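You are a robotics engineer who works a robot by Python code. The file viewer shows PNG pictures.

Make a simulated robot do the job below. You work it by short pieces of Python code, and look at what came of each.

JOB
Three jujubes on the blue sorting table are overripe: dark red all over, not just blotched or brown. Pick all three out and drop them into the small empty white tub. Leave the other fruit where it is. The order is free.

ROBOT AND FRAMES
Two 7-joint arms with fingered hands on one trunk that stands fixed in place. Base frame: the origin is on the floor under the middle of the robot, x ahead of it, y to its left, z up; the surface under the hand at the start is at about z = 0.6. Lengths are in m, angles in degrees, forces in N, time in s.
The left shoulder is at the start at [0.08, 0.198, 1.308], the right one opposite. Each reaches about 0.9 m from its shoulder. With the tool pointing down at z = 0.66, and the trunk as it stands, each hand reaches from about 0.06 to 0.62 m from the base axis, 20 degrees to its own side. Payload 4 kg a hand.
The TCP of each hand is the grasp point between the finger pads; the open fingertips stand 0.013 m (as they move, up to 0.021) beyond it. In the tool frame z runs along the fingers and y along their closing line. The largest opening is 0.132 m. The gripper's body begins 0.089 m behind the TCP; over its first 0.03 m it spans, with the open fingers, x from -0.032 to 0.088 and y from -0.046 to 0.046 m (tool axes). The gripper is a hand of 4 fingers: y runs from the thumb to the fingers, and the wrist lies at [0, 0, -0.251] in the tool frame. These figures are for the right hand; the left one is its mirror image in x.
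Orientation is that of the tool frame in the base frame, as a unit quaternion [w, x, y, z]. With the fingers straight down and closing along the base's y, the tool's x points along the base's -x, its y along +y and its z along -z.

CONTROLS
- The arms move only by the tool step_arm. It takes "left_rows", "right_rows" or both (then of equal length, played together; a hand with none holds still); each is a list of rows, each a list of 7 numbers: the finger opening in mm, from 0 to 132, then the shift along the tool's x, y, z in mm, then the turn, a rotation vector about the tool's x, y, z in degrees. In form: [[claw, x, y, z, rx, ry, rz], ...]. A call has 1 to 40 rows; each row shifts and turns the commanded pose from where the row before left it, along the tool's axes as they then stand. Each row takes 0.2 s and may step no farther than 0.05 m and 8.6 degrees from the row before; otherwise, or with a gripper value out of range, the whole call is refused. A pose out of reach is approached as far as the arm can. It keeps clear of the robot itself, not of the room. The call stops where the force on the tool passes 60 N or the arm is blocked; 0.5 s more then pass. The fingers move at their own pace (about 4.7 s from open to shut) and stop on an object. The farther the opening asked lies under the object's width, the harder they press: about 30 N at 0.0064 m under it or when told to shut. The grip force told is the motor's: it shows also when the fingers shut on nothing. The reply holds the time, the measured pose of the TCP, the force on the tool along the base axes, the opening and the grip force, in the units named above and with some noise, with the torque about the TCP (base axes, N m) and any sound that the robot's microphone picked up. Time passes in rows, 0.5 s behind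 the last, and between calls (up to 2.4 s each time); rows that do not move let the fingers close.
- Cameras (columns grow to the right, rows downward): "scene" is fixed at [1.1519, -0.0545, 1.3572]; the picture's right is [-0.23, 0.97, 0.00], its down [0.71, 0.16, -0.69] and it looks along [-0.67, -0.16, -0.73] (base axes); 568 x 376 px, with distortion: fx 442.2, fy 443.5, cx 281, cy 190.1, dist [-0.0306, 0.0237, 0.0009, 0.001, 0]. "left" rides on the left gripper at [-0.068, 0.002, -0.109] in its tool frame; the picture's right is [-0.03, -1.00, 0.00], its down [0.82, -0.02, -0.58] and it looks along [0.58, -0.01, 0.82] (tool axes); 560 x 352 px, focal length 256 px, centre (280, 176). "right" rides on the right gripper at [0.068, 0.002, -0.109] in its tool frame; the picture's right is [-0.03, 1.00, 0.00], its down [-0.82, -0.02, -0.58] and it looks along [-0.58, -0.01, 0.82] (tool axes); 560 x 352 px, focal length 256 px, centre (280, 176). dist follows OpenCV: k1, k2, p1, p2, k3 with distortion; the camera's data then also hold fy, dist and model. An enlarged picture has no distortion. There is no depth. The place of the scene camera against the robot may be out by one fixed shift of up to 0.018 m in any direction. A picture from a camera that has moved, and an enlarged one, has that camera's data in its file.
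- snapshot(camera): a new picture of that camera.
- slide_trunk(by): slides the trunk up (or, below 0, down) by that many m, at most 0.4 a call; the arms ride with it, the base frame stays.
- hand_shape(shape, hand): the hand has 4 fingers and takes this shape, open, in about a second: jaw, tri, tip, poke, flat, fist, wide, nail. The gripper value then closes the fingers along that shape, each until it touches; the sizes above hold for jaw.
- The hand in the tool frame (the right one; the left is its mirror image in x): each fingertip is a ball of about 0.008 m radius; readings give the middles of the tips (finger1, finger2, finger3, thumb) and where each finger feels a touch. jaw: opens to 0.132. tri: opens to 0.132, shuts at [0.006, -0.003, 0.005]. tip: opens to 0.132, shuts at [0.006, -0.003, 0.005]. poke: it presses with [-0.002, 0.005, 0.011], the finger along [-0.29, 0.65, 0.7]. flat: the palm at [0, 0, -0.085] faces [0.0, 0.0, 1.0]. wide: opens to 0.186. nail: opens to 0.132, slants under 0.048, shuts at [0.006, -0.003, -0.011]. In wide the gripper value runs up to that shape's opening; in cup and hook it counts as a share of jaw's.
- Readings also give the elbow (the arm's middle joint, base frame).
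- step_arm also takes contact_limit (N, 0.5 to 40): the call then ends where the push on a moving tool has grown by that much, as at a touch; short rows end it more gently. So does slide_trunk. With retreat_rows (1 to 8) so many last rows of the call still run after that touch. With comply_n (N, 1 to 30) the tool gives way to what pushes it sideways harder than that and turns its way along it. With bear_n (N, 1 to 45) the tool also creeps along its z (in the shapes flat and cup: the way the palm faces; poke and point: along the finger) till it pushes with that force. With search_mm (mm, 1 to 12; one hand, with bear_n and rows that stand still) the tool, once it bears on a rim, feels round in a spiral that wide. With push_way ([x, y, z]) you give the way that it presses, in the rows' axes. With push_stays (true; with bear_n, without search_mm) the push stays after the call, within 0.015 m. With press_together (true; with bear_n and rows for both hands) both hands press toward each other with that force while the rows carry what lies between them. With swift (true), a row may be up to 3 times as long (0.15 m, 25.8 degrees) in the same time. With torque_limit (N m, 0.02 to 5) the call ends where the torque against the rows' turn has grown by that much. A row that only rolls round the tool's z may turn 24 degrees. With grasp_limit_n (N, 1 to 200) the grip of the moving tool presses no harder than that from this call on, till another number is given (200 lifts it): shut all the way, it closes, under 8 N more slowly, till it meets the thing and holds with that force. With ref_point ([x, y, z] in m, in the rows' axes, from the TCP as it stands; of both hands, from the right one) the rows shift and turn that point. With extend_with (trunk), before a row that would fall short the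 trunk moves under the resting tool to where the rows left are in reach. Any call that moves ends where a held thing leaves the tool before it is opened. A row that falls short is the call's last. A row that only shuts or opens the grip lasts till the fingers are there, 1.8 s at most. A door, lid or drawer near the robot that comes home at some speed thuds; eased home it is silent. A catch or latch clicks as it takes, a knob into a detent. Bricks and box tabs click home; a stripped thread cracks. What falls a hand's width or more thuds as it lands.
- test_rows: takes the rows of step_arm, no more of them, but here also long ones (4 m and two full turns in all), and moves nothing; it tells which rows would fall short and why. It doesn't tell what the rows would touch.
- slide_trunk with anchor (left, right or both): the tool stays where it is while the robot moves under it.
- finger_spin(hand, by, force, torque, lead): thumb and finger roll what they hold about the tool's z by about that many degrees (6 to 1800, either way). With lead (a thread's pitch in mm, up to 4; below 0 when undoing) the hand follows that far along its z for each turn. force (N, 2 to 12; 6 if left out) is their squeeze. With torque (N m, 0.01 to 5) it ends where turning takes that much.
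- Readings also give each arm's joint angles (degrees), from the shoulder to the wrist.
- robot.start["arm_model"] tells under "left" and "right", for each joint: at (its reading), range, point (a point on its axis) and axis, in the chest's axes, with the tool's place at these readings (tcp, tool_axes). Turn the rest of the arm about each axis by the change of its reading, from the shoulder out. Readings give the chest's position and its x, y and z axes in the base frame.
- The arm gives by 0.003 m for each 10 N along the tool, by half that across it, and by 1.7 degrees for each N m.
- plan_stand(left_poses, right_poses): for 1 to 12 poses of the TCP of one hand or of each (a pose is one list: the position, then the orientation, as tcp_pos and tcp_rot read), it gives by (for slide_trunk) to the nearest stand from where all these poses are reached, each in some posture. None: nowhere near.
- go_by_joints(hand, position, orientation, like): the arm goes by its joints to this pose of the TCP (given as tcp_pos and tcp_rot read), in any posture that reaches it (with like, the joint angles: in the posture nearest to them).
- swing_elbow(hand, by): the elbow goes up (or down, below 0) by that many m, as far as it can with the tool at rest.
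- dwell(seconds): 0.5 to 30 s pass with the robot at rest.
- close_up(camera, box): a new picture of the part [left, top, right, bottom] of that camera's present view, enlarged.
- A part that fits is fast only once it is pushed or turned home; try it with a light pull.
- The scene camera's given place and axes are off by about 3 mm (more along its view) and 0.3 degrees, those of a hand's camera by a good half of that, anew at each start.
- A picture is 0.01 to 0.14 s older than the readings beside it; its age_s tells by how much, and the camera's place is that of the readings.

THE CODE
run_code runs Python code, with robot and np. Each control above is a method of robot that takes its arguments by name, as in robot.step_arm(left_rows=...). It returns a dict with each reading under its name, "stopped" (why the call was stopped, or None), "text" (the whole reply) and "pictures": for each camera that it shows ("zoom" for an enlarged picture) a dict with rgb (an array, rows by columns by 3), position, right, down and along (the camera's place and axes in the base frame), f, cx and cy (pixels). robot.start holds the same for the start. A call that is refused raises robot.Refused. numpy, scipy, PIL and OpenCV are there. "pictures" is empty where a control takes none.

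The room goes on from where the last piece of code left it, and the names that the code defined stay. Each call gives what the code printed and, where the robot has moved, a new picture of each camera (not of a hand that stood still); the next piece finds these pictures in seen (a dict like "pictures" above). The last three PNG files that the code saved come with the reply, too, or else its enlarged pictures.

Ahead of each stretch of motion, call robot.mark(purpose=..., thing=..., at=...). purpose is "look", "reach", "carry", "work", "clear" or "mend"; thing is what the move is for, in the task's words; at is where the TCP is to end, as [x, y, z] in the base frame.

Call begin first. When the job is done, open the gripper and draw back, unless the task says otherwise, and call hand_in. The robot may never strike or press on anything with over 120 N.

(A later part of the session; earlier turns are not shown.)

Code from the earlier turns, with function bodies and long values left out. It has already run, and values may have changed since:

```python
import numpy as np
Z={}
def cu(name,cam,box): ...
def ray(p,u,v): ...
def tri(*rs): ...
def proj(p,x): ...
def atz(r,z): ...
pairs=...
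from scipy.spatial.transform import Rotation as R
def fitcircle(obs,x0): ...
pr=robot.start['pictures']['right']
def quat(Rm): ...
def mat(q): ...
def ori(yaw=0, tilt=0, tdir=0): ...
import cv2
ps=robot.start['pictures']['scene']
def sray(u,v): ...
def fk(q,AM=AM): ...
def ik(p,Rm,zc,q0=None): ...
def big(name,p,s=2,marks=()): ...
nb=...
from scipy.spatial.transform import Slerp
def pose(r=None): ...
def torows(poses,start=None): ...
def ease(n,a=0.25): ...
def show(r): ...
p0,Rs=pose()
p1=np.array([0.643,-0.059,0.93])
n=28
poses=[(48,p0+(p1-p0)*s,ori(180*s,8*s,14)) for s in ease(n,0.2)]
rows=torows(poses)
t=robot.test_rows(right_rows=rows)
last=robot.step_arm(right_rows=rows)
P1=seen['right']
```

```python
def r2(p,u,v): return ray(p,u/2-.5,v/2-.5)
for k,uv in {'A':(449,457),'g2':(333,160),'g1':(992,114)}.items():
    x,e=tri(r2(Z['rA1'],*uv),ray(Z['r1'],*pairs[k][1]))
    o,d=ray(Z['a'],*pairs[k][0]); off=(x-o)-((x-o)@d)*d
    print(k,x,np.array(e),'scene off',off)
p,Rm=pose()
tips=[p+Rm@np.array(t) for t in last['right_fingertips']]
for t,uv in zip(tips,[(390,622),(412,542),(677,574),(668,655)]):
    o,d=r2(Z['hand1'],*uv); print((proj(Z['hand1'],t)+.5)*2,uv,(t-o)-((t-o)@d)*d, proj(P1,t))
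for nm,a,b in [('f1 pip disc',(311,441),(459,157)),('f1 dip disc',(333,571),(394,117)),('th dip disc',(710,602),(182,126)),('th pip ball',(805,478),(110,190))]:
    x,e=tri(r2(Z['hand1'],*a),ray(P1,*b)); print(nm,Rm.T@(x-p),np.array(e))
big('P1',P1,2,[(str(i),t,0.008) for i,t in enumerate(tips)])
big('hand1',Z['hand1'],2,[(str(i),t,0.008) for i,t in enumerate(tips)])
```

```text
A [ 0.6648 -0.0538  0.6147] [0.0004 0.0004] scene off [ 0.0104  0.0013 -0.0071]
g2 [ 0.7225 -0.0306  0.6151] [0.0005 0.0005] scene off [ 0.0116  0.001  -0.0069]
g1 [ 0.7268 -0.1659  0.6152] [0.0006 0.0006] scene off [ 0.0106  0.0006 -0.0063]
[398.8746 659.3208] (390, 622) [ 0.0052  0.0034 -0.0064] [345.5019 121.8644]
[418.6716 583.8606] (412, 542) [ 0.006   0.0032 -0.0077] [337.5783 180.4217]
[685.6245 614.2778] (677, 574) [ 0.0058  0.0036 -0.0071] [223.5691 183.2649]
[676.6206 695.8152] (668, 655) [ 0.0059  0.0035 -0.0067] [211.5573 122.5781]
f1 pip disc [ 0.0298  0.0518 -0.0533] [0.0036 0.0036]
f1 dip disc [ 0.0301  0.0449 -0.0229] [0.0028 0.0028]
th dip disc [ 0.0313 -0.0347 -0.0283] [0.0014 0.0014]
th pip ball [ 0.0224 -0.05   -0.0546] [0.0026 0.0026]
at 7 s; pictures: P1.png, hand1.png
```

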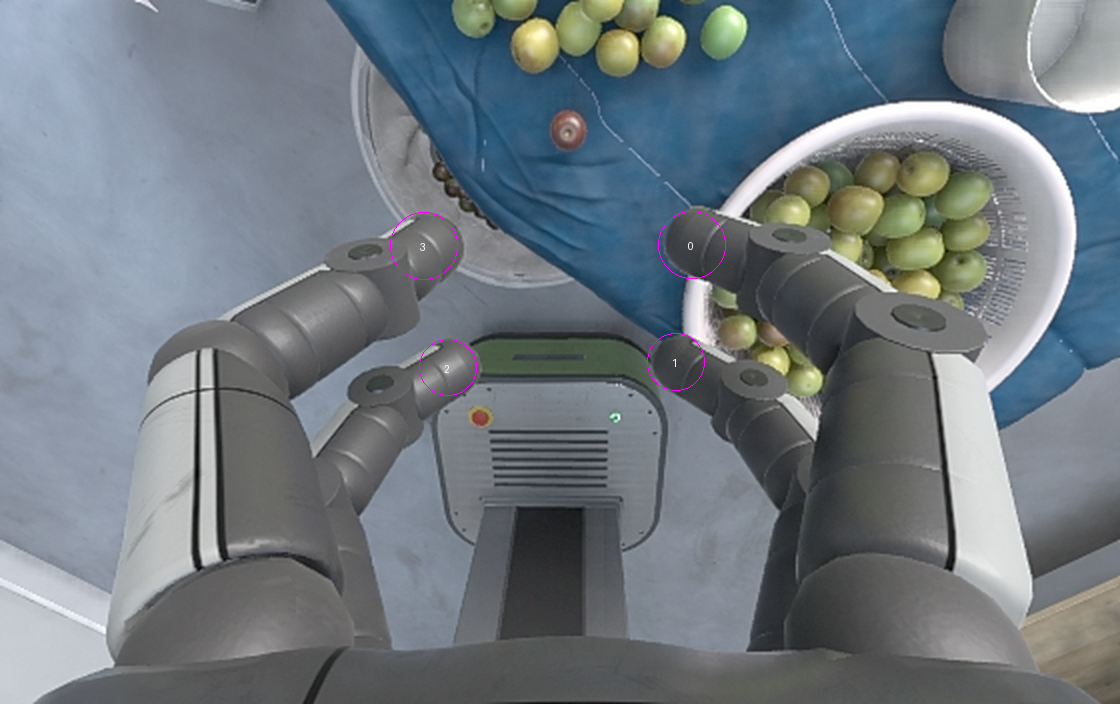

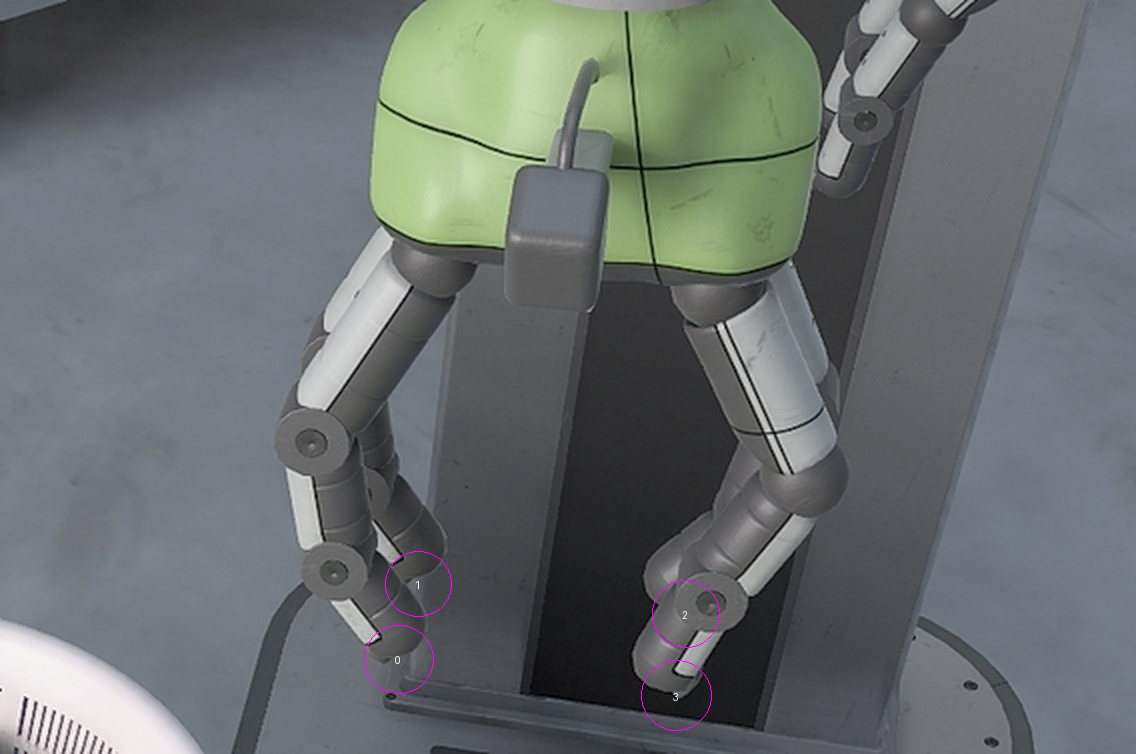

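```python
obs=[]
for k,uv in {'A':(449,457),'g2':(333,160),'g1':(992,114)}.items():
    x,e=tri(r2(Z['rA1'],*uv),ray(Z['r1'],*pairs[k][1])); o,d=ray(Z['a'],*pairs[k][0]); obs.append((x,d))
for t,uv in zip(tips,[(390,622),(412,542),(677,574),(668,655)]):
    obs.append((t,r2(Z['hand1'],*uv)[1]))
SP,e=tri(*obs); print(SP-ps['position'],np.array(e))
def fix(p): 
    p['position']=SP.copy(); return p
for k in ('a','b','c','s3','tub','col','hand1'): fix(Z[k])
for nm,a,b in [('f1 pip disc',(311,441),(459,157)),('f1 dip disc',(333,571),(394,117)),('th dip disc',(710,602),(182,126)),('th pip ball',(805,478),(110,190))]:
    x,e=tri(r2(Z['hand1'],*a),ray(P1,*b)); print(nm,Rm.T@(x-p),np.array(e))
for uv in [(435,255),(715,280)]:
    o,d=r2(Z['hand1'],*uv); o=Rm.T@(o-p); d=Rm.T@d; print('base',o+d*(0.018-o[0])/d[0])
robot.mark(purpose='reach',thing='first overripe jujube',at=[0.665,-0.054,0.619])
last=robot.slide_trunk(by=-0.23); print(last['text'])
```

```text
[0.0156 0.0026 0.001 ] [0.0013 0.0019 0.001  0.0019 0.0016 0.0006 0.0006]
f1 pip disc [ 0.0275  0.0538 -0.0453] [0. 0.]
f1 dip disc [ 0.0264  0.0469 -0.0116] [0.0001 0.0001]
th dip disc [ 0.0262 -0.039  -0.0153] [0.0002 0.0002]
th pip ball [ 0.0174 -0.0553 -0.0448] [0.0001 0.0001]
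base [ 0.018   0.0306 -0.0886]
base [ 0.018  -0.0292 -0.0894]
time: 17.0
left_tcp_pos: [0.3795, 0.0811, 0.679]
left_tcp_rot: [0.0, 0.0, 1.0, 0.0]
left_contact_force: [-0.6, -0.6, -0.3]
left_torque: [-0.02, -0.03, -0.03]
left_gripper_width: 0.1318
left_gripper_force: 0.2
left_shape: jaw
left_fingertips: [[-0.0184, 0.0738, 0.0045], [0.0179, 0.074, 0.0051], [0.0181, -0.0741, 0.0048], [-0.0177, -0.0744, 0.0037]]
left_joint angles: [-21.3, -34.7, 69.1, 81.0, 113.8, 155.1, -134.8]
left_elbow: [0.1066, 0.1898, 0.8319]
right_tcp_pos: [0.6416, -0.0594, 0.701]
right_tcp_rot: [-0.015, 0.997, -0.001, 0.069]
right_contact_force: [-0.1, -0.4, 0.1]
right_torque: [0.0, -0.03, 0.02]
right_gripper_width: 0.0491
right_gripper_force: 0.1
right_shape: tip
right_fingertips: [[0.0176, 0.0318, 0.0048], [-0.0178, 0.0318, 0.0055], [-0.0176, -0.0324, 0.0047], [0.0192, -0.0324, 0.004]]
right_joint angles: [-14.0, 21.9, 55.1, 23.4, 143.0, 112.4, -112.7]
right_elbow: [0.3093, -0.1416, 0.9313]
trunk travel left (down, up): [-0.487, 0.353]
chest position: [0.003, 0.0006, 1.0889]
chest axes: [[1.0, 0.0, -0.0022], [0.0, 1.0, -0.0002], [0.0022, 0.0002, 1.0]]
at 17 s; pictures: scene, right, left
```

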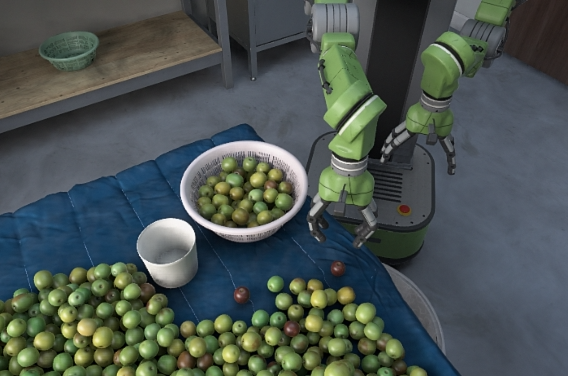

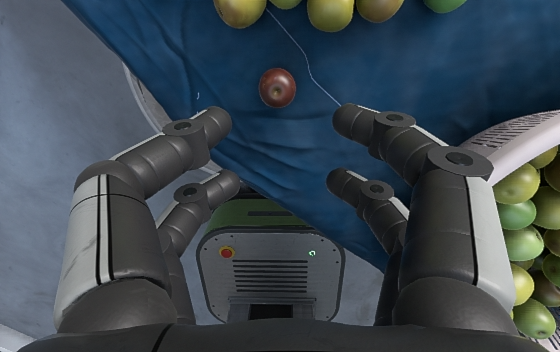

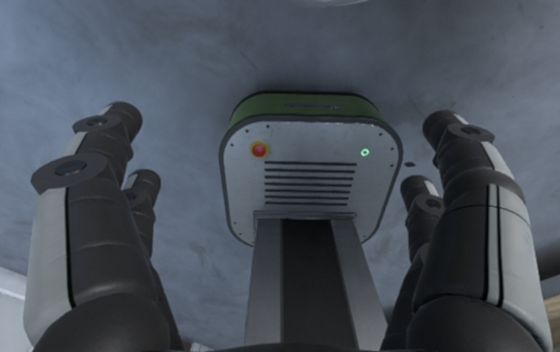

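```python
P2=seen['right']
cu('rA2','right',[230,58,326,118])
def redcentre(p,guess=None):
    im=p['rgb'].astype(int)
    m=((im[...,0]>im[...,1]+3)&(im[...,0]>im[...,2]-3)).astype(np.uint8)
    m=cv2.morphologyEx(m,cv2.MORPH_OPEN,np.ones((5,5),np.uint8))
    cs,_=cv2.findContours(m,cv2.RETR_EXTERNAL,cv2.CHAIN_APPROX_NONE)
    c=max(cs,key=cv2.contourArea); e=cv2.fitEllipse(cv2.convexHull(c))
    return e
e=redcentre(Z['rA2']);print(e)
x,err=tri(ray(Z['rA2'],*e[0]),ray(Z['r1'],399,77),ray(Z['a'],371.5,88),r2(Z['rA1'],449,457));print(x,np.array(err))
print(atz(ray(Z['rA2'],*e[0]),0.615), e[1][0]/Z['rA2']['f']*((x-Z['rA2']['position'])@Z['rA2']['along']))
for k in ('B','C'):
    print(k,tri(ray(Z['a'],*pairs[k][0]),ray(Z['r1'],*pairs[k][1])))
tub=fitcircle([(Z['tub'],[(140,180),(290,58),(396,140),(250,263),(175,104),(360,213),(170,238),(360,78)]),(Z['r5'],[(150,120),(255,55),(387,142),(285,206),(200,190),(340,78)])],[.72,-.35,.7,.05])
col=fitcircle([(Z['col'],[(68,205),(290,36),(495,180),(270,350)]),(pr,[(181,160),(268,88),(355,165),(268,235)])],[.55,-.26,.7,.12])
print(tub,col)
```

```text
rA2 (352, 560, 3) {'position': array([ 0.694 , -0.064 ,  0.8198]), 'right': array([-0.0249, -0.9991, -0.0342]), 'down': array([-0.8884,  0.0064,  0.4591]), 'along': array([-0.4585,  0.0419, -0.8877]), 'f': 1494.0, 'cx': 291.7, 'cy': 689.3, 'age_s': 0.09}
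((275.6713562011719, 175.46383666992188), (214.46267700195312, 232.7652587890625), 172.34954833984375)
[ 0.6645 -0.0536  0.6149] [0.0007 0.0001 0.0011 0.0008]
[ 0.6641 -0.0541  0.615 ] 0.028116971523168176
B (array([ 0.7657, -0.2215,  0.6163]), [np.float64(0.00022087333045548954), np.float64(0.00022087333045541042)])
C (array([ 0.8187, -0.1139,  0.6336]), [np.float64(0.0004265912498080895), np.float64(0.00042659124980801903)])
(array([ 0.7281, -0.3756,  0.6904,  0.0544]), np.float64(0.0012323487832705468)) (array([ 0.5482, -0.2749,  0.6882,  0.1361]), np.float64(0.0018941947802440517))
at 17 s; pictures: rA2.png
```

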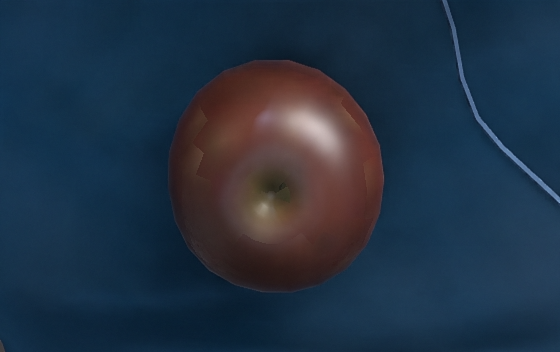

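```python
A=np.array([0.6643,-0.0539,0.615]);B=np.array([0.7657,-0.2215,0.616]);C=np.array([0.8187,-0.1139,0.6336]);T=np.array(tub[0][:3])
def bez(P,s):
    P=[np.array(x,float) for x in P]
    while len(P)>1: P=[a+(b-a)*s for a,b in zip(P[:-1],P[1:])]
    return P[0]
def path(P,Ra,Rb,n,g,rot=(0,1),a=0.3):
    ss=np.linspace(0,1,400); pts=np.array([bez(P,s) for s in ss]); L=np.r_[0,np.cumsum(np.linalg.norm(np.diff(pts,axis=0),axis=1))]; L/=L[-1]
    sl=Slerp([0,1],R.from_matrix([Ra,Rb])); out=[]
    for u in ease(n,a):
        w=np.clip((u-rot[0])/(rot[1]-rot[0]),0,1)
        out.append((g,bez(P,np.interp(u,L,ss)),sl(w).as_matrix()))
    return out
RA=ori(180,7,14); gA=A-0.004*RA[:,2]
p,Rm=pose()
rows=torows(path([p,gA-0.05*RA[:,2],gA-0.035*RA[:,2],gA],Rm,RA,10,30))
t=robot.test_rows(right_rows=rows);print(t['text'])
if t['text'].startswith('every row'):
    last=robot.step_arm(right_rows=rows); show(last); print(gA)
    fix(cu('g','scene',[290,225,386,289]))
```

```text
every row is in reach
right fingertips at the last pose, as now bent (base frame): [[0.683, -0.085, 0.615], [0.647, -0.085, 0.61], [0.647, -0.021, 0.612], [0.683, -0.021, 0.617]]
time: 19.3
right_tcp_pos: [0.6631, -0.0524, 0.6195]
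right_tcp_rot: [-0.016, 0.998, 0.0, 0.059]
right_contact_force: [0.3, -0.5, 0.9]
right_torque: [-0.01, 0.02, -0.01]
right_gripper_width: 0.0299
right_gripper_force: 0.1
right_shape: tip
right_fingertips: [[0.0176, 0.0229, 0.0047], [-0.0178, 0.023, 0.0052], [-0.0187, -0.0229, 0.0051], [0.0172, -0.0236, 0.0049]]
right_joint angles: [-13.9, 35.1, 32.2, 19.8, 151.2, 95.8, -105.1]
right_elbow: [0.3377, -0.1328, 0.9213]
right joints allow a turn about the tool's z of: [280.0, -70.0]
trunk travel left (down, up): [-0.5, 0.34]
chest position: [0.0032, 0.0006, 1.089]
[ 0.6638 -0.054   0.619 ]
g (377, 568, 3) {'position': array([ 1.1519, -0.0545,  1.3572]), 'right': array([-0.2261,  0.9741,  0.    ]), 'down': array([ 0.7079,  0.1643, -0.687 ]), 'along': array([-0.6692, -0.1553, -0.7267]), 'f': 2602.7, 'cx': -52.1, 'cy': -204.9, 'age_s': 0.086}
at 19 s; pictures: scene, right, g.png
```

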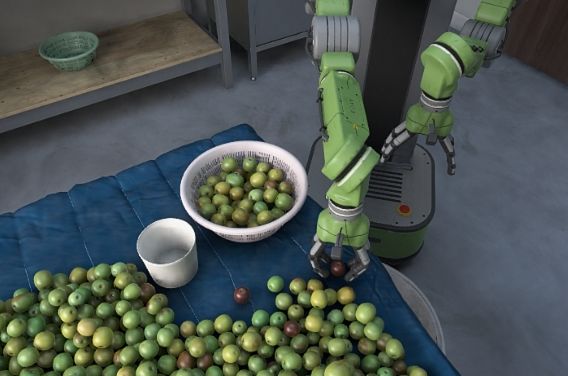

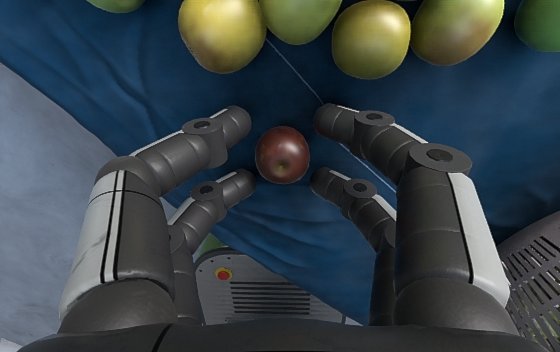

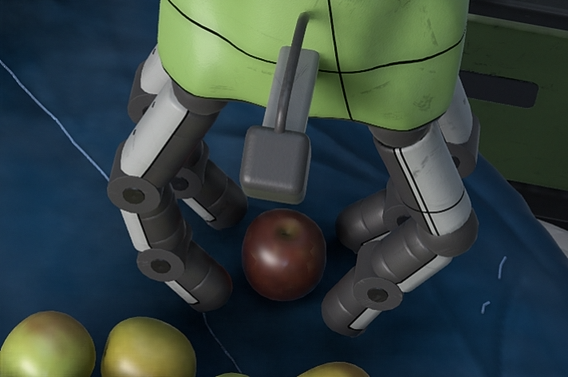

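```python
P3=seen['right']; pose3=pose(); tips3=last['right_fingertips']
last=robot.step_arm(right_rows=[[0,0,0,0,0,0,0]]*2,grasp_limit_n=6); show(last)
fix(cu('g2','scene',[290,225,386,289]))
```

```text
time: 21.2
right_tcp_pos: [0.663, -0.0523, 0.6194]
right_tcp_rot: [-0.016, 0.998, 0.0, 0.059]
right_contact_force: [0.3, 0.0, -0.4]
right_mean force: [-0.04, -0.05, 0.17]
right_torque: [0.0, 0.0, 0.02]
right_gripper_width: 0.0044
right_gripper_force: 5.8
right_shape: tip
right_fingertips: [[0.018, 0.0078, 0.0036], [-0.0181, 0.0064, 0.0048], [-0.018, -0.0073, 0.0037], [0.0192, -0.0072, 0.0047]]
right_touch: [[0.0142, 0.0035, 0.0034], [-0.014, 0.0025, 0.0042], [-0.0141, -0.0052, 0.0038], [0.014, -0.0058, 0.0036]]
right_joint angles: [-13.9, 35.0, 32.3, 19.9, 151.2, 95.8, -105.1]
right_elbow: [0.3319, -0.134, 0.9209]
right joints allow a turn about the tool's z of: [280.0, -70.0]
trunk travel left (down, up): [-0.5, 0.34]
chest position: [0.0032, 0.0006, 1.089]
g2 (377, 568, 3) {'position': array([ 1.1519, -0.0545,  1.3572]), 'right': array([-0.2261,  0.9741,  0.    ]), 'down': array([ 0.7079,  0.1643, -0.687 ]), 'along': array([-0.6692, -0.1553, -0.7267]), 'f': 2602.7, 'cx': -52.1, 'cy': -204.9, 'age_s': 0.088}
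at 21 s; pictures: scene, right, g2.png
```

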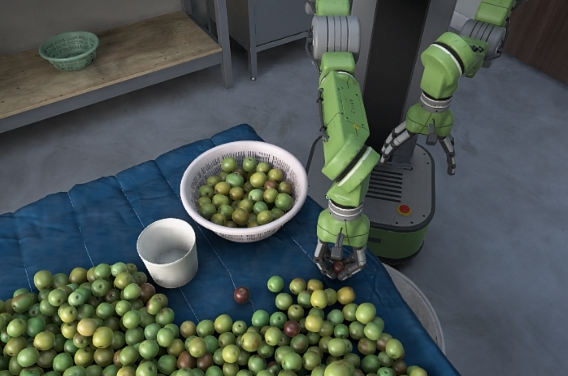

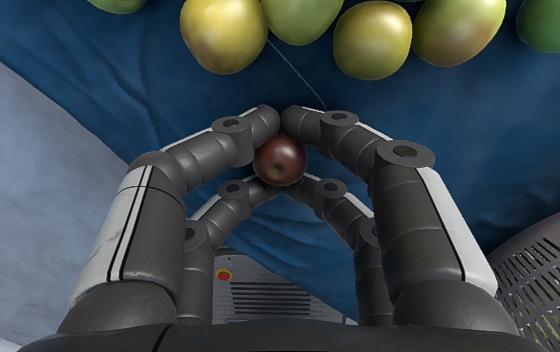

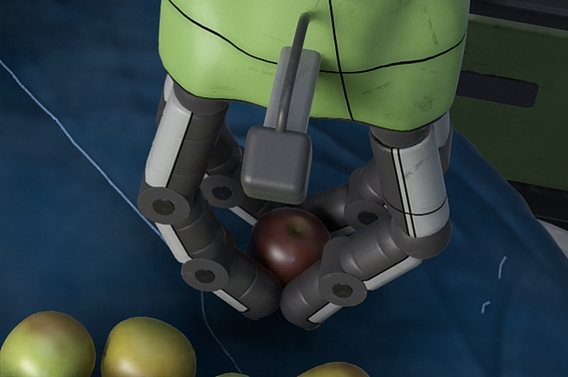

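```python
P4=seen['right']; p,Rm=pose()
x,e=tri(ray(P3,282.5,154.5),ray(Z['g'],284,254)); print('before',x,pose3[1].T@(x-pose3[0]),e)
x,e=tri(ray(P4,280,160),ray(Z['g2'],290,253)); print('now',x,Rm.T@(x-p),e)
for nm,a,b in [('f1 pip disc',(163,206),(404,152)),('f1 dip disc',(204,275),(339,118)),('th dip disc',(343,292),(230,123)),('th pip ball',(427,238),(152,174)),('f2 dip',(221,191),(331,187)),('f3 dip',(367,217),(233,188))]:
    x,e=tri(ray(Z['g2'],*a),ray(P4,*b)); print(nm,Rm.T@(x-p),np.array(e))
cu('held','right',[210,100,350,210])
for tilt in (10,13,16,19):
    q,e,pts=ik(T+[0,0,-0.005],ori(165,tilt,-15),1.08,last['right_joint angles']);print(tilt,q.round(0),e)
```

```text
before [ 0.6652 -0.053   0.6155] [0.0016 0.0007 0.0042] [np.float64(0.0006191957706590865), np.float64(0.0006191957706591259)]
now [ 0.6569 -0.0511  0.6045] [-0.0078 -0.0008  0.0141] [np.float64(0.0006361606305692648), np.float64(0.0006361606305692579)]
f1 pip disc [ 0.0276  0.0393 -0.0396] [0.0004 0.0004]
f1 dip disc [ 0.026   0.0249 -0.0077] [0.0007 0.0007]
th dip disc [ 0.025  -0.0206 -0.0092] [0.0005 0.0005]
th pip ball [ 0.0179 -0.0448 -0.0347] [0.0003 0.0003]
f2 dip [-0.0061  0.0239 -0.0135] [0.0002 0.0002]
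f3 dip [-0.0139 -0.0251 -0.0033] [0.0003 0.0003]
held (352, 560, 3) {'position': array([ 0.7178, -0.0578,  0.7362]), 'right': array([-0.0237, -0.9991, -0.0354]), 'down': array([-0.8801,  0.0041,  0.4749]), 'along': array([-0.4743,  0.0424, -0.8794]), 'f': 819.5, 'cx': 280.0, 'cy': 243.2, 'age_s': 0.075}
10 [  15.   71.   -2.   16.  154.   89. -117.] 3.0484586270181045e-05
13 [  15.   57.   17.   15.  154.   90. -117.] 5.064064516380666e-06
16 [  15.   48.   25.   17.  154.   90. -117.] 2.1247931225777377e-06
19 [  15.   42.   31.   21.  154.   89. -116.] 1.0734997336234914e-06
at 21 s; pictures: held.png
```

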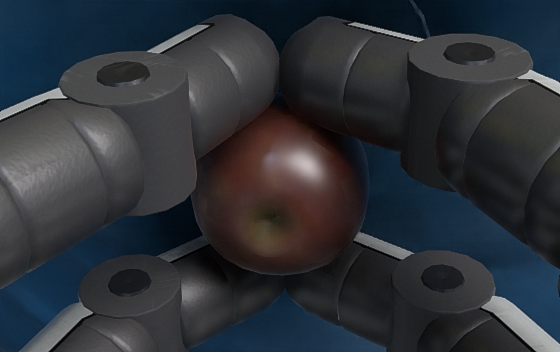

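```python
robot.mark(purpose='carry',thing='first overripe jujube',at=[0.728,-0.376,0.688])
p,Rm=pose()
rows=torows(path([p,p+np.array([0.0,-0.004,0.045])],Rm,ori(179,8,10),5,0))
last=robot.step_arm(right_rows=rows); show(last)
cu('held','right',[210,100,350,210])
```

```text
time: 22.7
right_tcp_pos: [0.6648, -0.0564, 0.6648]
right_tcp_rot: [-0.014, 0.998, -0.004, 0.064]
right_contact_force: [-0.3, 0.4, -0.1]
right_torque: [0.0, 0.01, -0.01]
right_gripper_width: 0.0043
right_gripper_force: 6.1
right_shape: tip
right_fingertips: [[0.018, 0.0078, 0.0036], [-0.0181, 0.0064, 0.0048], [-0.018, -0.0073, 0.0037], [0.0192, -0.0072, 0.0047]]
right_touch: [[0.0127, 0.0039, 0.004], [-0.0143, 0.0029, 0.0041], [-0.0143, -0.0052, 0.0047], [0.0148, -0.0064, 0.0041]]
right_joint angles: [-13.7, 31.4, 41.2, 21.1, 147.1, 103.8, -108.3]
right_elbow: [0.3315, -0.1356, 0.9304]
right joints allow a turn about the tool's z of: [280.0, -60.0]
trunk travel left (down, up): [-0.5, 0.34]
chest position: [0.0032, 0.0006, 1.089]
held (352, 560, 3) {'position': array([ 0.7171, -0.0614,  0.7824]), 'right': array([-0.0319, -0.999 , -0.0312]), 'down': array([-0.8846,  0.0137,  0.4662]), 'along': array([-0.4653,  0.0425, -0.8842]), 'f': 819.5, 'cx': 280.0, 'cy': 243.2, 'age_s': 0.076}
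at 23 s; pictures: scene, right, held.png
```

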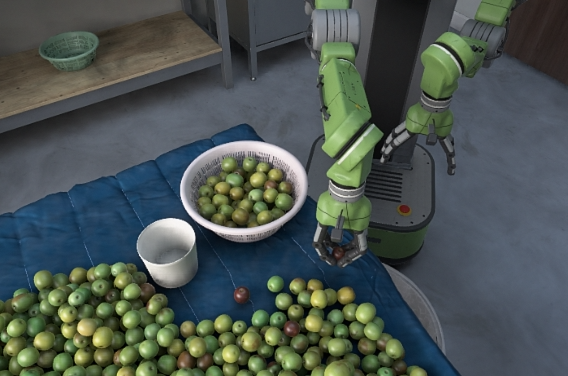

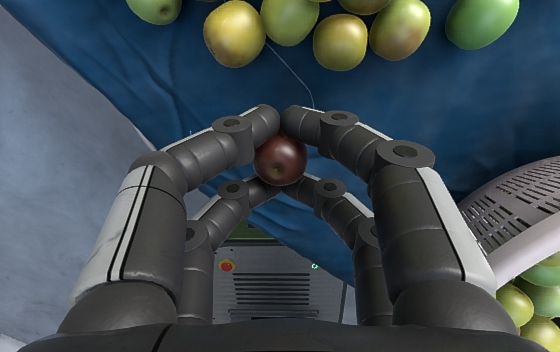

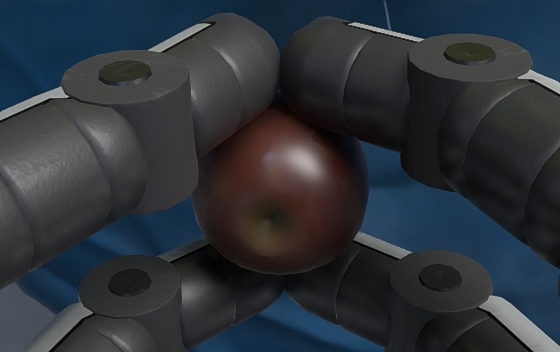

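```python
def handpts(w):
    s=(w/1000)/0.049; L=lambda a,b:np.array(a)+(np.array(b)-np.array(a))*s
    f=[(np.array([0.008+w/2000,0.005]),0.008),(L([0.025,-0.008],[0.047,-0.0116]),0.009),(L([0.039,-0.040],[0.054,-0.045]),0.0105),(np.array([0.03,-0.089]),0.011)]
    t=[(np.array([0.008+w/2000,0.005]),0.0085),(L([0.021,-0.010],[0.039,-0.015]),0.009),(L([0.045,-0.036],[0.055,-0.045]),0.011),(np.array([0.03,-0.089]),0.011)]
    out=[]
    for x,sg,ch in ((0.018,1,f),(-0.018,1,f),(-0.018,-1,f),(0.018,-1,t)):
        for (a,ra),(b,rb) in zip(ch[:-1],ch[1:]):
            for u in np.linspace(0,1,6)[:-1]:
                c=a+(b-a)*u; out.append([x,sg*c[0],c[1],ra+(rb-ra)*u])
    for z in (-0.095,-0.12,-0.14):
        for x in (-0.027,0,0.027):
            for y in (-0.038,0,0.038): out.append([x,y,z,0.009])
    out+= [[0.072,0,-0.112,0.02]]
    return np.array(out)
def rimclear(p,Rm,w,c):
    H=handpts(w); X=p+H[:,:3]@Rm.T
    return (np.hypot(np.hypot(X[:,0]-c[0],X[:,1]-c[1])-c[3],X[:,2]-c[2])-H[:,3]).min()
RT=ori(180,15,-15); gT=T+np.array([0.002,-0.0005,-0.001])
p,Rm=pose()
ps_=path([p,p+[0.01,-0.04,0.10],gT+[0.0,0.06,0.075],gT+[-0.005,0.0,0.07],gT],Rm,RT,17,0,rot=(0,0.85))
print('col',min(rimclear(a,b,0,col[0]) for _,a,b in ps_),'tub',[round(rimclear(a,b,0,tub[0]),3) for _,a,b in ps_],rimclear(gT,RT,22,tub[0]))
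rows=torows(ps_); print(np.linalg.norm(np.array(rows)[:,1:4],axis=1).max())
t=robot.test_rows(right_rows=rows);print(t['text'])
if t['text'].startswith('every row') and min(rimclear(a,b,0,tub[0]) for _,a,b in ps_)>0.01:
    last=robot.step_arm(right_rows=rows); show(last); print(gT)
    fix(cu('g','scene',[105,185,255,285]))
```

```text
col 0.030970714258244395 tub [np.float64(0.218), np.float64(0.215), np.float64(0.207), np.float64(0.195), np.float64(0.177), np.float64(0.155), np.float64(0.131), np.float64(0.108), np.float64(0.086), np.float64(0.066), np.float64(0.048), np.float64(0.038), np.float64(0.032), np.float64(0.025), np.float64(0.018), np.float64(0.013), np.float64(0.012)] 0.005222317022501654
32.622564676663174
every row is in reach
right fingertips at the last pose, as now bent (base frame): [[0.746, -0.384, 0.691], [0.711, -0.383, 0.681], [0.711, -0.369, 0.68], [0.747, -0.369, 0.69]]
time: 26.6
right_tcp_pos: [0.7284, -0.3778, 0.6891]
right_tcp_rot: [0.034, 0.991, -0.004, 0.131]
right_contact_force: [-0.4, -0.9, 0.1]
right_torque: [0.0, -0.01, 0.02]
right_gripper_width: 0.0043
right_gripper_force: 6.0
right_shape: tip
right_fingertips: [[0.018, 0.0078, 0.0036], [-0.0181, 0.0064, 0.0048], [-0.018, -0.0073, 0.0037], [0.0192, -0.0072, 0.0047]]
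right_touch: [[0.0133, 0.0042, 0.0043], [-0.0138, 0.0025, 0.0039], [-0.014, -0.0044, 0.0041], [0.0142, -0.0061, 0.0039]]
right_joint angles: [15.7, 48.6, 24.8, 17.2, 153.9, 89.4, -131.7]
right_elbow: [0.366, -0.2784, 0.9658]
right joints allow a turn about the tool's z of: [300.0, -40.0]
trunk travel left (down, up): [-0.5, 0.34]
chest position: [0.003, -0.0006, 1.09]
[ 0.7301 -0.3761  0.6894]
g (377, 568, 3) {'position': array([ 1.1519, -0.0545,  1.3572]), 'right': array([-0.2261,  0.9741,  0.    ]), 'down': array([ 0.7079,  0.1643, -0.687 ]), 'along': array([-0.6692, -0.1553, -0.7267]), 'f': 1659.7, 'cx': 665.1, 'cy': 19.4, 'age_s': 0.094}
at 27 s; pictures: scene, right, g.png
```

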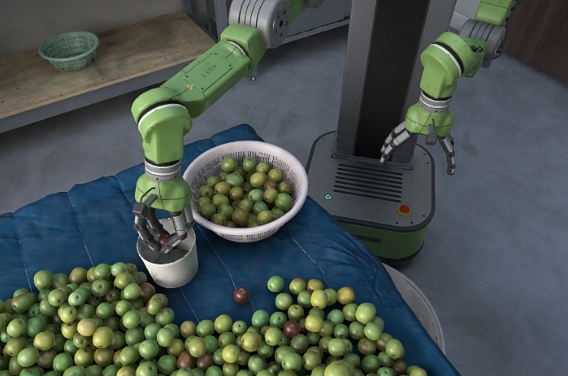

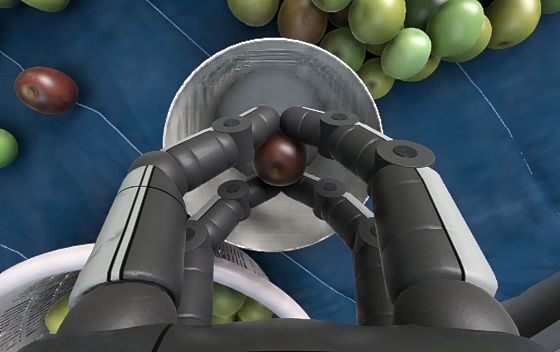

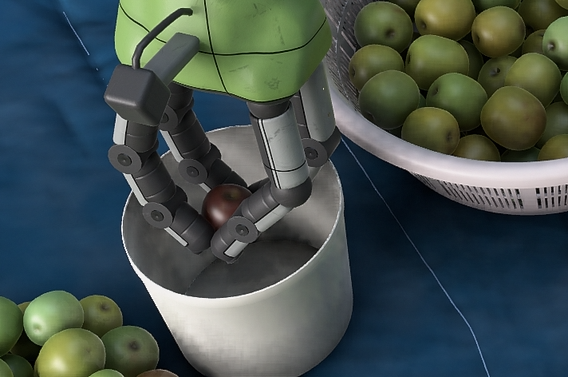

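```python
P5=seen['right']
robot.mark(purpose='clear',thing='first overripe jujube',at=[0.728,-0.377,0.689])
last=robot.step_arm(right_rows=[[20,0,0,0,0,0,0]]); show(last)
cu('rB1','right',[0,55,112,125])
```

```text
time: 28.3
right_tcp_pos: [0.7271, -0.3763, 0.6897]
right_tcp_rot: [0.034, 0.991, -0.003, 0.131]
right_contact_force: [-0.5, 0.4, -0.4]
right_mean force: [-0.11, -0.08, 0.04]
right_torque: [-0.01, -0.01, 0.02]
right_gripper_width: 0.0207
right_gripper_force: 0.1
right_shape: tip
right_fingertips: [[0.0181, 0.0177, 0.0053], [-0.0181, 0.0181, 0.0047], [-0.0178, -0.0191, 0.005], [0.0188, -0.0178, 0.0047]]
right_joint angles: [15.6, 48.3, 25.2, 17.3, 153.8, 89.6, -131.6]
right_elbow: [0.366, -0.2769, 0.9631]
right joints allow a turn about the tool's z of: [300.0, -40.0]
trunk travel left (down, up): [-0.5, 0.34]
chest position: [0.003, -0.0006, 1.09]
rB1 (352, 560, 3) {'position': array([ 0.764 , -0.3707,  0.813 ]), 'right': array([-0.0397, -0.9974,  0.0595]), 'down': array([-0.9368,  0.0579,  0.345 ]), 'along': array([-0.3476, -0.0421, -0.9367]), 'f': 1280.5, 'cx': 1400.0, 'cy': 606.0, 'age_s': 0.083}
at 28 s; pictures: scene, right, rB1.png
```

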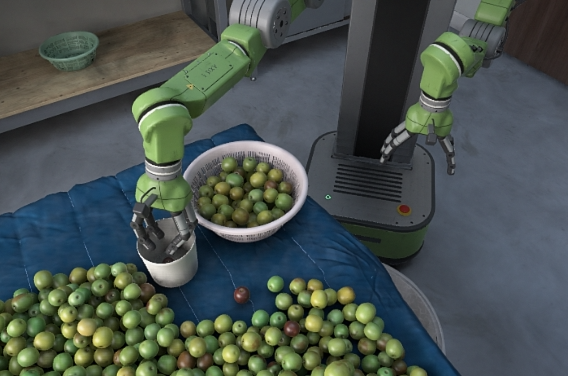

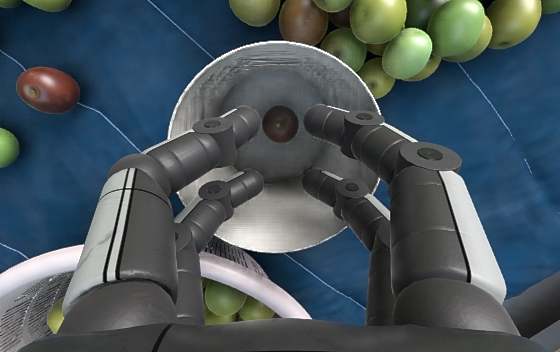

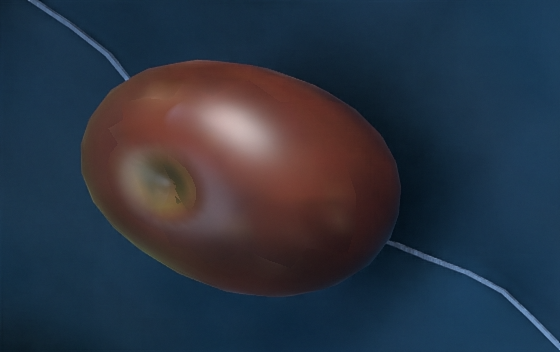

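```python
def conecentre(p,pts):
    D=np.array([ray(p,u,v)[1] for u,v in pts]); n=np.linalg.lstsq(D,np.ones(len(D)),rcond=None)[0]
    c=1/np.linalg.norm(n); return (np.array(p['position']),n*c),np.sqrt(1-c*c)
def redcone(p):
    im=p['rgb'].astype(int)
    m=((im[...,0]>im[...,1]-3)&(im[...,0]>im[...,2]-3)).astype(np.uint8)
    m=cv2.morphologyEx(m,cv2.MORPH_OPEN,np.ones((5,5),np.uint8))
    cs,_=cv2.findContours(m,cv2.RETR_EXTERNAL,cv2.CHAIN_APPROX_NONE)
    return conecentre(p,cv2.convexHull(max(cs,key=cv2.contourArea))[:,0])
rb,s=redcone(Z['rB1'])
x,e=tri(rb,ray(Z['a'],*pairs['B'][0]),ray(Z['r1'],*pairs['B'][1]));print(x,np.array(e),2*s*np.linalg.norm(x-rb[0]))
ps2=dict(ps);ps2['position']=SP
print('bucket',fitcircle([(ps2,[(390,267),(420,290),(440,325),(445,350)]),(P1,[(176,45),(190,95),(230,130),(280,143)]),(pr,[(340,65),(385,54),(430,63),(450,95)])],[.55,0,.3,.15]))
for nm,pp in (('B',B),('C',C)):
    az=np.degrees(np.arctan2(pp[1]+0.197,pp[0]-0.08))
    for zc in (1.02,0.99,0.96,0.93,0.9):
        for tilt in range(8,40,1):
            Rg=ori(180,tilt,az)
            q,e,pts=ik(pp-0.004*Rg[:,2],Rg,zc,last['right_joint angles'])
            if e<0.02:
                print(nm,zc,'min tilt',tilt,q.round(0),'elbow',pts[3].round(3));break
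for tilt in (14,17,20,23):
    for yaw in (170,180,194):
        Rg=ori(yaw,tilt,-2); print(tilt,yaw,[round(rimclear(B-d*Rg[:,2],Rg,30,col[0]),3) for d in (0.004,0.03,0.06)])
```

```text
[ 0.765  -0.2217  0.6161] [0.0009 0.0006 0.0006] 0.031694539869335604
bucket (array([ 0.6607, -0.0022,  0.3481,  0.2248]), np.float64(0.01349298575094518))
B 1.02 min tilt 14 [   2.   66.    2.   16.  156.   84. -116.] elbow [ 0.402 -0.208  0.927]
B 0.99 min tilt 12 [   2.   72.   -1.   16.  154.   89. -118.] elbow [ 0.409 -0.209  0.918]
B 0.96 min tilt 11 [   2.   73.    2.   15.  152.   94. -120.] elbow [ 0.411 -0.209  0.904]
B 0.93 min tilt 10 [   2.   77.   -0.   15.  150.   99. -122.] elbow [ 0.414 -0.209  0.892]
B 0.9 min tilt 9 [   2.   87.  -12.   19.  148.  102. -124.] elbow [ 0.418 -0.209  0.883]
C 1.02 min tilt 28 [  -6.   67.   -4.   23.  161.   69. -102.] elbow [ 0.397 -0.161  0.912]
C 0.99 min tilt 26 [  -6.   70.    0.   18.  160.   73. -104.] elbow [ 0.404 -0.16   0.91 ]
C 0.96 min tilt 24 [  -6.   78.   -7.   18.  158.   77. -105.] elbow [ 0.411 -0.159  0.906]
C 0.93 min tilt 23 [  -6.   82.   -8.   18.  157.   81. -107.] elbow [ 0.414 -0.159  0.895]
C 0.9 min tilt 23 [  -6.   79.    0.   17.  155.   87. -109.] elbow [ 0.413 -0.159  0.873]
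14 170 [np.float64(0.022), np.float64(0.027), np.float64(0.027)]
14 180 [np.float64(0.028), np.float64(0.033), np.float64(0.034)]
14 194 [np.float64(0.034), np.float64(0.044), np.float64(0.045)]
17 170 [np.float64(0.017), np.float64(0.022), np.float64(0.022)]
17 180 [np.float64(0.022), np.float64(0.029), np.float64(0.029)]
17 194 [np.float64(0.028), np.float64(0.039), np.float64(0.04)]
20 170 [np.float64(0.011), np.float64(0.018), np.float64(0.016)]
20 180 [np.float64(0.017), np.float64(0.024), np.float64(0.024)]
20 194 [np.float64(0.023), np.float64(0.033), np.float64(0.036)]
23 170 [np.float64(0.006), np.float64(0.013), np.float64(0.011)]
23 180 [np.float64(0.012), np.float64(0.019), np.float64(0.019)]
23 194 [np.float64(0.018), np.float64(0.028), np.float64(0.031)]
at 28 s; pictures: none, as the robot has not moved
```

```python
B=np.array([0.765,-0.2217,0.616])
RB=ori(183,14,-2); gB=B-0.0035*RB[:,2]
robot.mark(purpose='reach',thing='second overripe jujube',at=[float(v) for v in gB])
p,Rm=pose()
e1=gB-0.036*RB[:,2]+[0,0,0.12]
ps_=path([p,p+[-0.005,0,0.07],e1+[0,-0.07,0.0],e1],Rm,RB,11,32,rot=(0.2,1))
ps_=[(20 if i<2 else 32,a,b) for i,(g,a,b) in enumerate(ps_)]
print('col',min(rimclear(a,b,g,col[0]) for g,a,b in ps_),'tub',np.array([rimclear(a,b,g,tub[0]) for g,a,b in ps_]))
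rows=torows(ps_)
t=robot.test_rows(right_rows=rows);print(t['text'])
if t['text'].startswith('every row'):
    last=robot.step_arm(right_rows=rows); show(last); print(e1)
    P6=robot.snapshot(camera='right')['pictures']['right']
    u=proj(P6,C); print(u)
    x0=int(u[0]-70);y0=max(0,int(u[1]-44))
    cu('rC2','right',[x0,y0,x0+140,y0+88]); big('rC2',Z['rC2'])
    u=proj(P6,B);x0=int(u[0]-48);y0=max(0,int(u[1]-30))
    cu('rB2','right',[x0,y0,x0+96,y0+60])
```

```text
col 0.027557378142327556 tub [0.0067 0.0127 0.0213 0.0339 0.0489 0.0587 0.0647 0.0764 0.0881 0.0959
 0.0985]
every row is in reach
right fingertips at the last pose, as now bent (base frame): [[0.775, -0.239, 0.774], [0.741, -0.241, 0.765], [0.739, -0.204, 0.764], [0.774, -0.203, 0.773]]
time: 31.0
right_tcp_pos: [0.7553, -0.2208, 0.7749]
right_tcp_rot: [0.009, 0.992, 0.025, 0.121]
right_contact_force: [-0.5, 0.0, -0.6]
right_torque: [-0.04, -0.01, -0.02]
right_gripper_width: 0.0321
right_gripper_force: 0.0
right_shape: tip
right_fingertips: [[0.0177, 0.0238, 0.0046], [-0.0179, 0.0244, 0.0056], [-0.017, -0.0243, 0.0053], [0.0183, -0.0236, 0.0046]]
right_joint angles: [1.9, 53.4, 30.1, 15.7, 147.6, 102.8, -126.8]
right_elbow: [0.3862, -0.2073, 1.0086]
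right joints allow a turn about the tool's z of: [300.0, -40.0]
trunk travel left (down, up): [-0.5, 0.34]
chest position: [0.0031, -0.0001, 1.09]
[ 0.7554 -0.2214  0.7743]
[161.4852  43.9906]
rC2 (352, 560, 3) {'position': array([ 0.794 , -0.2175,  0.898 ]), 'right': array([ 0.0227, -0.9995,  0.0206]), 'down': array([-0.9311, -0.0136,  0.3645]), 'along': array([-0.364 , -0.0275, -0.931 ]), 'f': 1024.4, 'cx': 756.0, 'cy': 704.0, 'age_s': 0.102}
rB2 (352, 560, 3) {'position': array([ 0.794 , -0.2175,  0.898 ]), 'right': array([ 0.0227, -0.9995,  0.0206]), 'down': array([-0.9311, -0.0136,  0.3645]), 'along': array([-0.364 , -0.0275, -0.931 ]), 'f': 1494.0, 'cx': 297.5, 'cy': 590.2, 'age_s': 0.102}
at 31 s; pictures: scene, right, rC2.png, rB2.png
```

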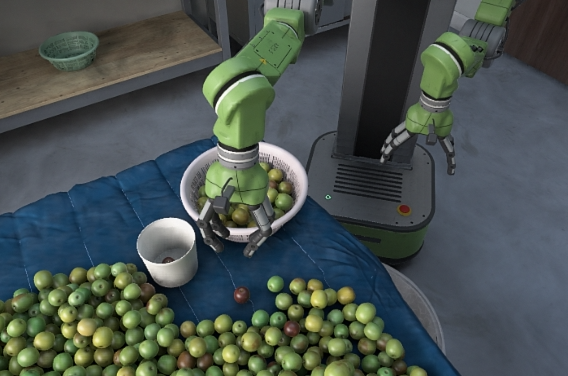

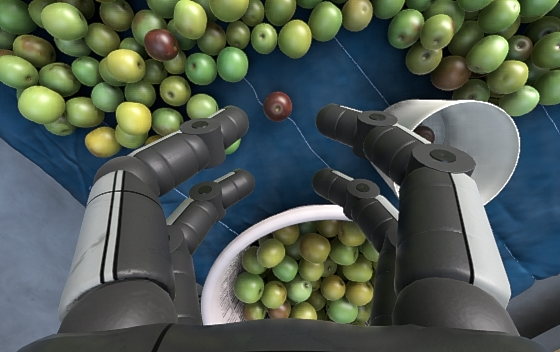

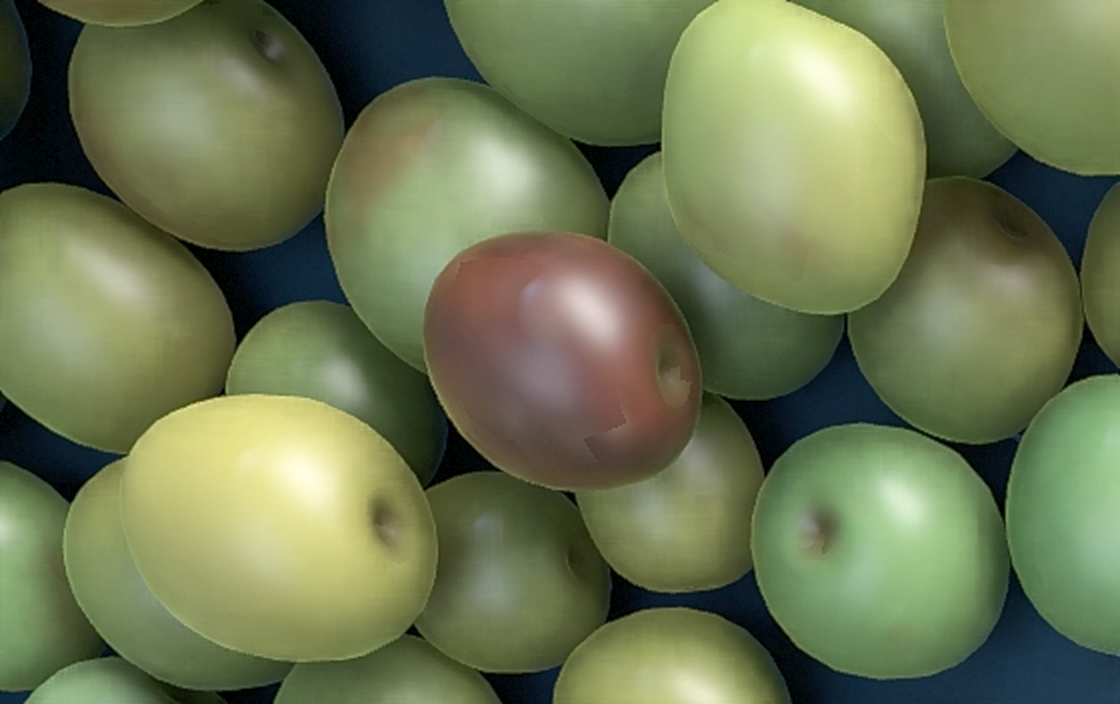

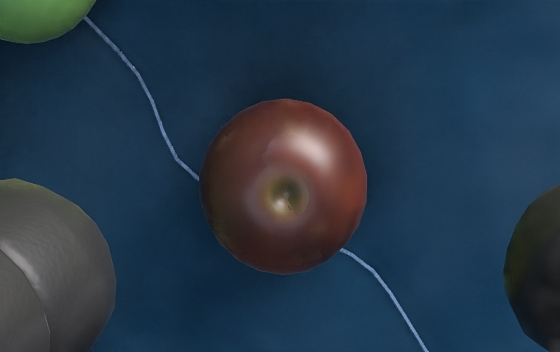

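```python
cu('brown','right',[404,42,500,102])
rb2=ray(Z['rB2'],283,186.5)
x,e=tri(rb,rb2,ray(Z['a'],*pairs['B'][0]),ray(Z['r1'],*pairs['B'][1]));print('B',x,np.array(e),atz(rb2,0.616))
out={'C':[(424,330),(455,258),(540,232),(620,248),(680,315),(702,385),(665,465),(580,490),(500,468),(440,400)],
'g4':[(121,480),(160,420),(250,394),(340,408),(410,465),(438,550),(400,636),(300,662),(200,632),(135,555)],
'h':[(662,130),(680,40),(830,18),(900,75),(926,165),(890,285),(830,313),(730,282),(678,220)],
'n1':[(752,535),(790,450),(870,422),(960,455),(1008,550),(975,640),(890,679),(790,630)],
'n3':[(325,210),(360,105),(440,77),(540,118),(600,185),(350,305),(410,365)],
'n4':[(609,225),(630,172),(655,154),(842,325),(810,380),(750,400),(710,392)],
'n5':[(430,488),(495,472),(605,560),(608,610),(520,673),(450,655),(417,625)],
'n6':[(578,495),(610,562),(680,592),(745,575),(763,470),(745,420),(710,394)],
'n9':[(848,320),(950,177),(1030,203),(1082,310),(1040,410),(970,443),(885,405)],
'n10':[(227,385),(255,322),(320,301),(350,306),(446,430),(432,478)],
'n2':[(553,700),(590,636),(680,607),(750,633),(790,700)],
'n7':[(446,5),(490,85),(560,135),(620,146),(660,143)]}
NB={}
for k,pts in out.items():
    rc,s=conecentre(Z['rC2'],np.array(pts)/2-.5)
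    if k in nb:
        a,b,w=nb[k]; rs=[r2(Z['s3'],*a),r2(Z['rC'],*b)]+([rc] if k not in('n2','n7') else [])
        x,e=tri(*rs); r=s*np.linalg.norm(x-rc[0]) if k not in('n2','n7') else w/4/Z['s3']['f']*((x-SP)@Z['s3']['along'])
    else:
        r=0.012
        for _ in range(5):
            x=atz(rc,0.6+r); r=s*np.linalg.norm(x-rc[0])
        e=[0]
    NB[k]=(x,r); d=(x-NB['C'][0])*1000
    print(k,x,'rel',d.round(1),'r',round(r*1000,1),'gap',round(np.linalg.norm(d)-1000*(r+NB['C'][1]),1),(np.array(e)*1000).round(1))
for k in ('g3','n0','n8','k'):
    a,b,w=nb[k]; x,e=tri(r2(Z['s3'],*a),r2(Z['rC'],*b)); NB[k]=(x,w/4/Z['s3']['f']*((x-SP)@Z['s3']['along']))
NB['g5']=(tri(ray(Z['a'],*pairs['g5'][0]),ray(Z['r1'],*pairs['g5'][1]))[0],0.0165)
C=NB['C'][0]
names=[k for k in NB if k!='C']; NX=np.array([NB[k][0] for k in names]); NR=np.array([NB[k][1] for k in names])
HP={}
def clear(p,Rm,w):
    if w not in HP: HP[w]=handpts(w)
    H=HP[w]; X=p+H[:,:3]@Rm.T
    D=np.linalg.norm(X[:,None]-NX[None],axis=2)-H[:,3:4]-NR[None]
    i,j=np.unravel_index(D.argmin(),D.shape); return D[i,j],(i//15,i%15,names[j])
for mode,xo,ws in (('cage',0,(0,7,14)),('pinch+',0.018,(24,30,35)),('pinch-',-0.018,(24,30,35))):
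    res=[]
    for yaw in range(-100,226,5):
        for tilt in (25,30,35,42):
            for side in (-20,-10,0,10,20):
                Rg=R.from_rotvec(np.radians(side)*np.array([1,0.11,0])).as_matrix()@ori(yaw,tilt,6.5)
                pg=C-Rg@np.array([xo,0,0.005])
                c=min([clear(pg,Rg,w) for w in ws],key=lambda t:t[0])
                res.append((round(c[0]*1000,1),yaw,tilt,side,c[1]))
    res.sort(key=lambda t:-t[0]); print(mode)
    for r_ in res[:8]: print('  ',*r_[:4],*r_[4])
```

```text
brown (352, 560, 3) {'position': array([ 0.794 , -0.2175,  0.898 ]), 'right': array([ 0.0227, -0.9995,  0.0206]), 'down': array([-0.9311, -0.0136,  0.3645]), 'along': array([-0.364 , -0.0275, -0.931 ]), 'f': 1494.0, 'cx': -723.3, 'cy': 782.7, 'age_s': 0.102}
B [ 0.7644 -0.2216  0.6163] [0.0005 0.0013 0.0011 0.0009] [ 0.7632 -0.2214  0.616 ]
C [ 0.8182 -0.114   0.6337] rel [0. 0. 0.] r 14.0 gap -27.9 [0.5 0.6 0.6]
g4 [ 0.7999 -0.0787  0.6339] rel [-18.3  35.3   0.2] r 15.4 gap 10.4 [0.7 0.7 0.6]
h [ 0.8391 -0.1425  0.6343] rel [ 20.9 -28.5   0.6] r 14.5 gap 6.9 [0.6 0.7 0.9]
n1 [ 0.7993 -0.1434  0.6155] rel [-18.9 -29.4 -18.2] r 15.2 gap 10.3 [0.5 0.5 0.5]
n3 [ 0.8331 -0.0979  0.6142] rel [ 14.9  16.1 -19.5] r 16.4 gap -1.0 [1.  1.4 1. ]
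n4 [ 0.8306 -0.1274  0.6135] rel [ 12.4 -13.4 -20.2] r 13.8 gap -0.5 [1.3 1.6 0.8]
n5 [ 0.7957 -0.0933  0.6113] rel [-22.5  20.6 -22.4] r 12.3 gap 11.7 [0.6 0.5 0.8]
n6 [ 0.8055 -0.1171  0.612 ] rel [-12.7  -3.1 -21.7] r 12.0 gap -0.6 [0]
n9 [ 0.8269 -0.1558  0.6143] rel [  8.7 -41.8 -19.4] r 14.3 gap 18.7 [0.5 0.2 0.7]
n10 [ 0.8138 -0.0766  0.6118] rel [ -4.4  37.3 -21.9] r 11.8 gap 17.7 [0]
n2 [ 0.778  -0.1148  0.6143] rel [-40.2  -0.8 -19.4] r 15.2 gap 15.6 [0.2 0.2]
n7 [ 0.8606 -0.1165  0.6188] rel [ 42.4  -2.5 -14.9] r 16.8 gap 14.3 [0. 0.]
cage
   -3.6 -65 25 -10 3 4 n2
   -4.0 -60 25 0 2 3 n1
   -4.0 -55 25 0 3 3 n2
   -4.3 -70 25 -10 3 0 n5
   -4.4 -60 25 -10 3 3 n2
   -4.4 -50 25 0 3 3 n2
   -4.8 -75 25 -10 3 0 n5
   -4.9 -55 25 -10 3 0 n6
pinch+
   -2.9 -25 42 -20 0 5 g4
   -3.2 -25 35 -20 0 0 n3
   -3.3 -70 25 -20 3 0 n6
   -3.4 -30 35 -20 3 0 n1
   -3.4 -20 42 -10 3 1 n1
   -3.4 -15 35 -10 0 4 g4
   -3.7 -30 30 -20 0 0 n3
   -3.7 -20 35 -20 0 5 g4
pinch-
   -2.8 110 25 -20 1 0 n6
   -2.9 150 35 -20 1 0 n1
   -2.9 155 42 -20 2 5 g4
   -3.2 155 35 -20 2 0 n3
   -3.4 115 25 -10 1 0 n6
   -3.4 165 35 -10 2 4 g4
   -3.5 115 25 -20 1 0 n1
   -3.7 140 25 -20 1 0 n1
at 31 s; pictures: brown.png
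```

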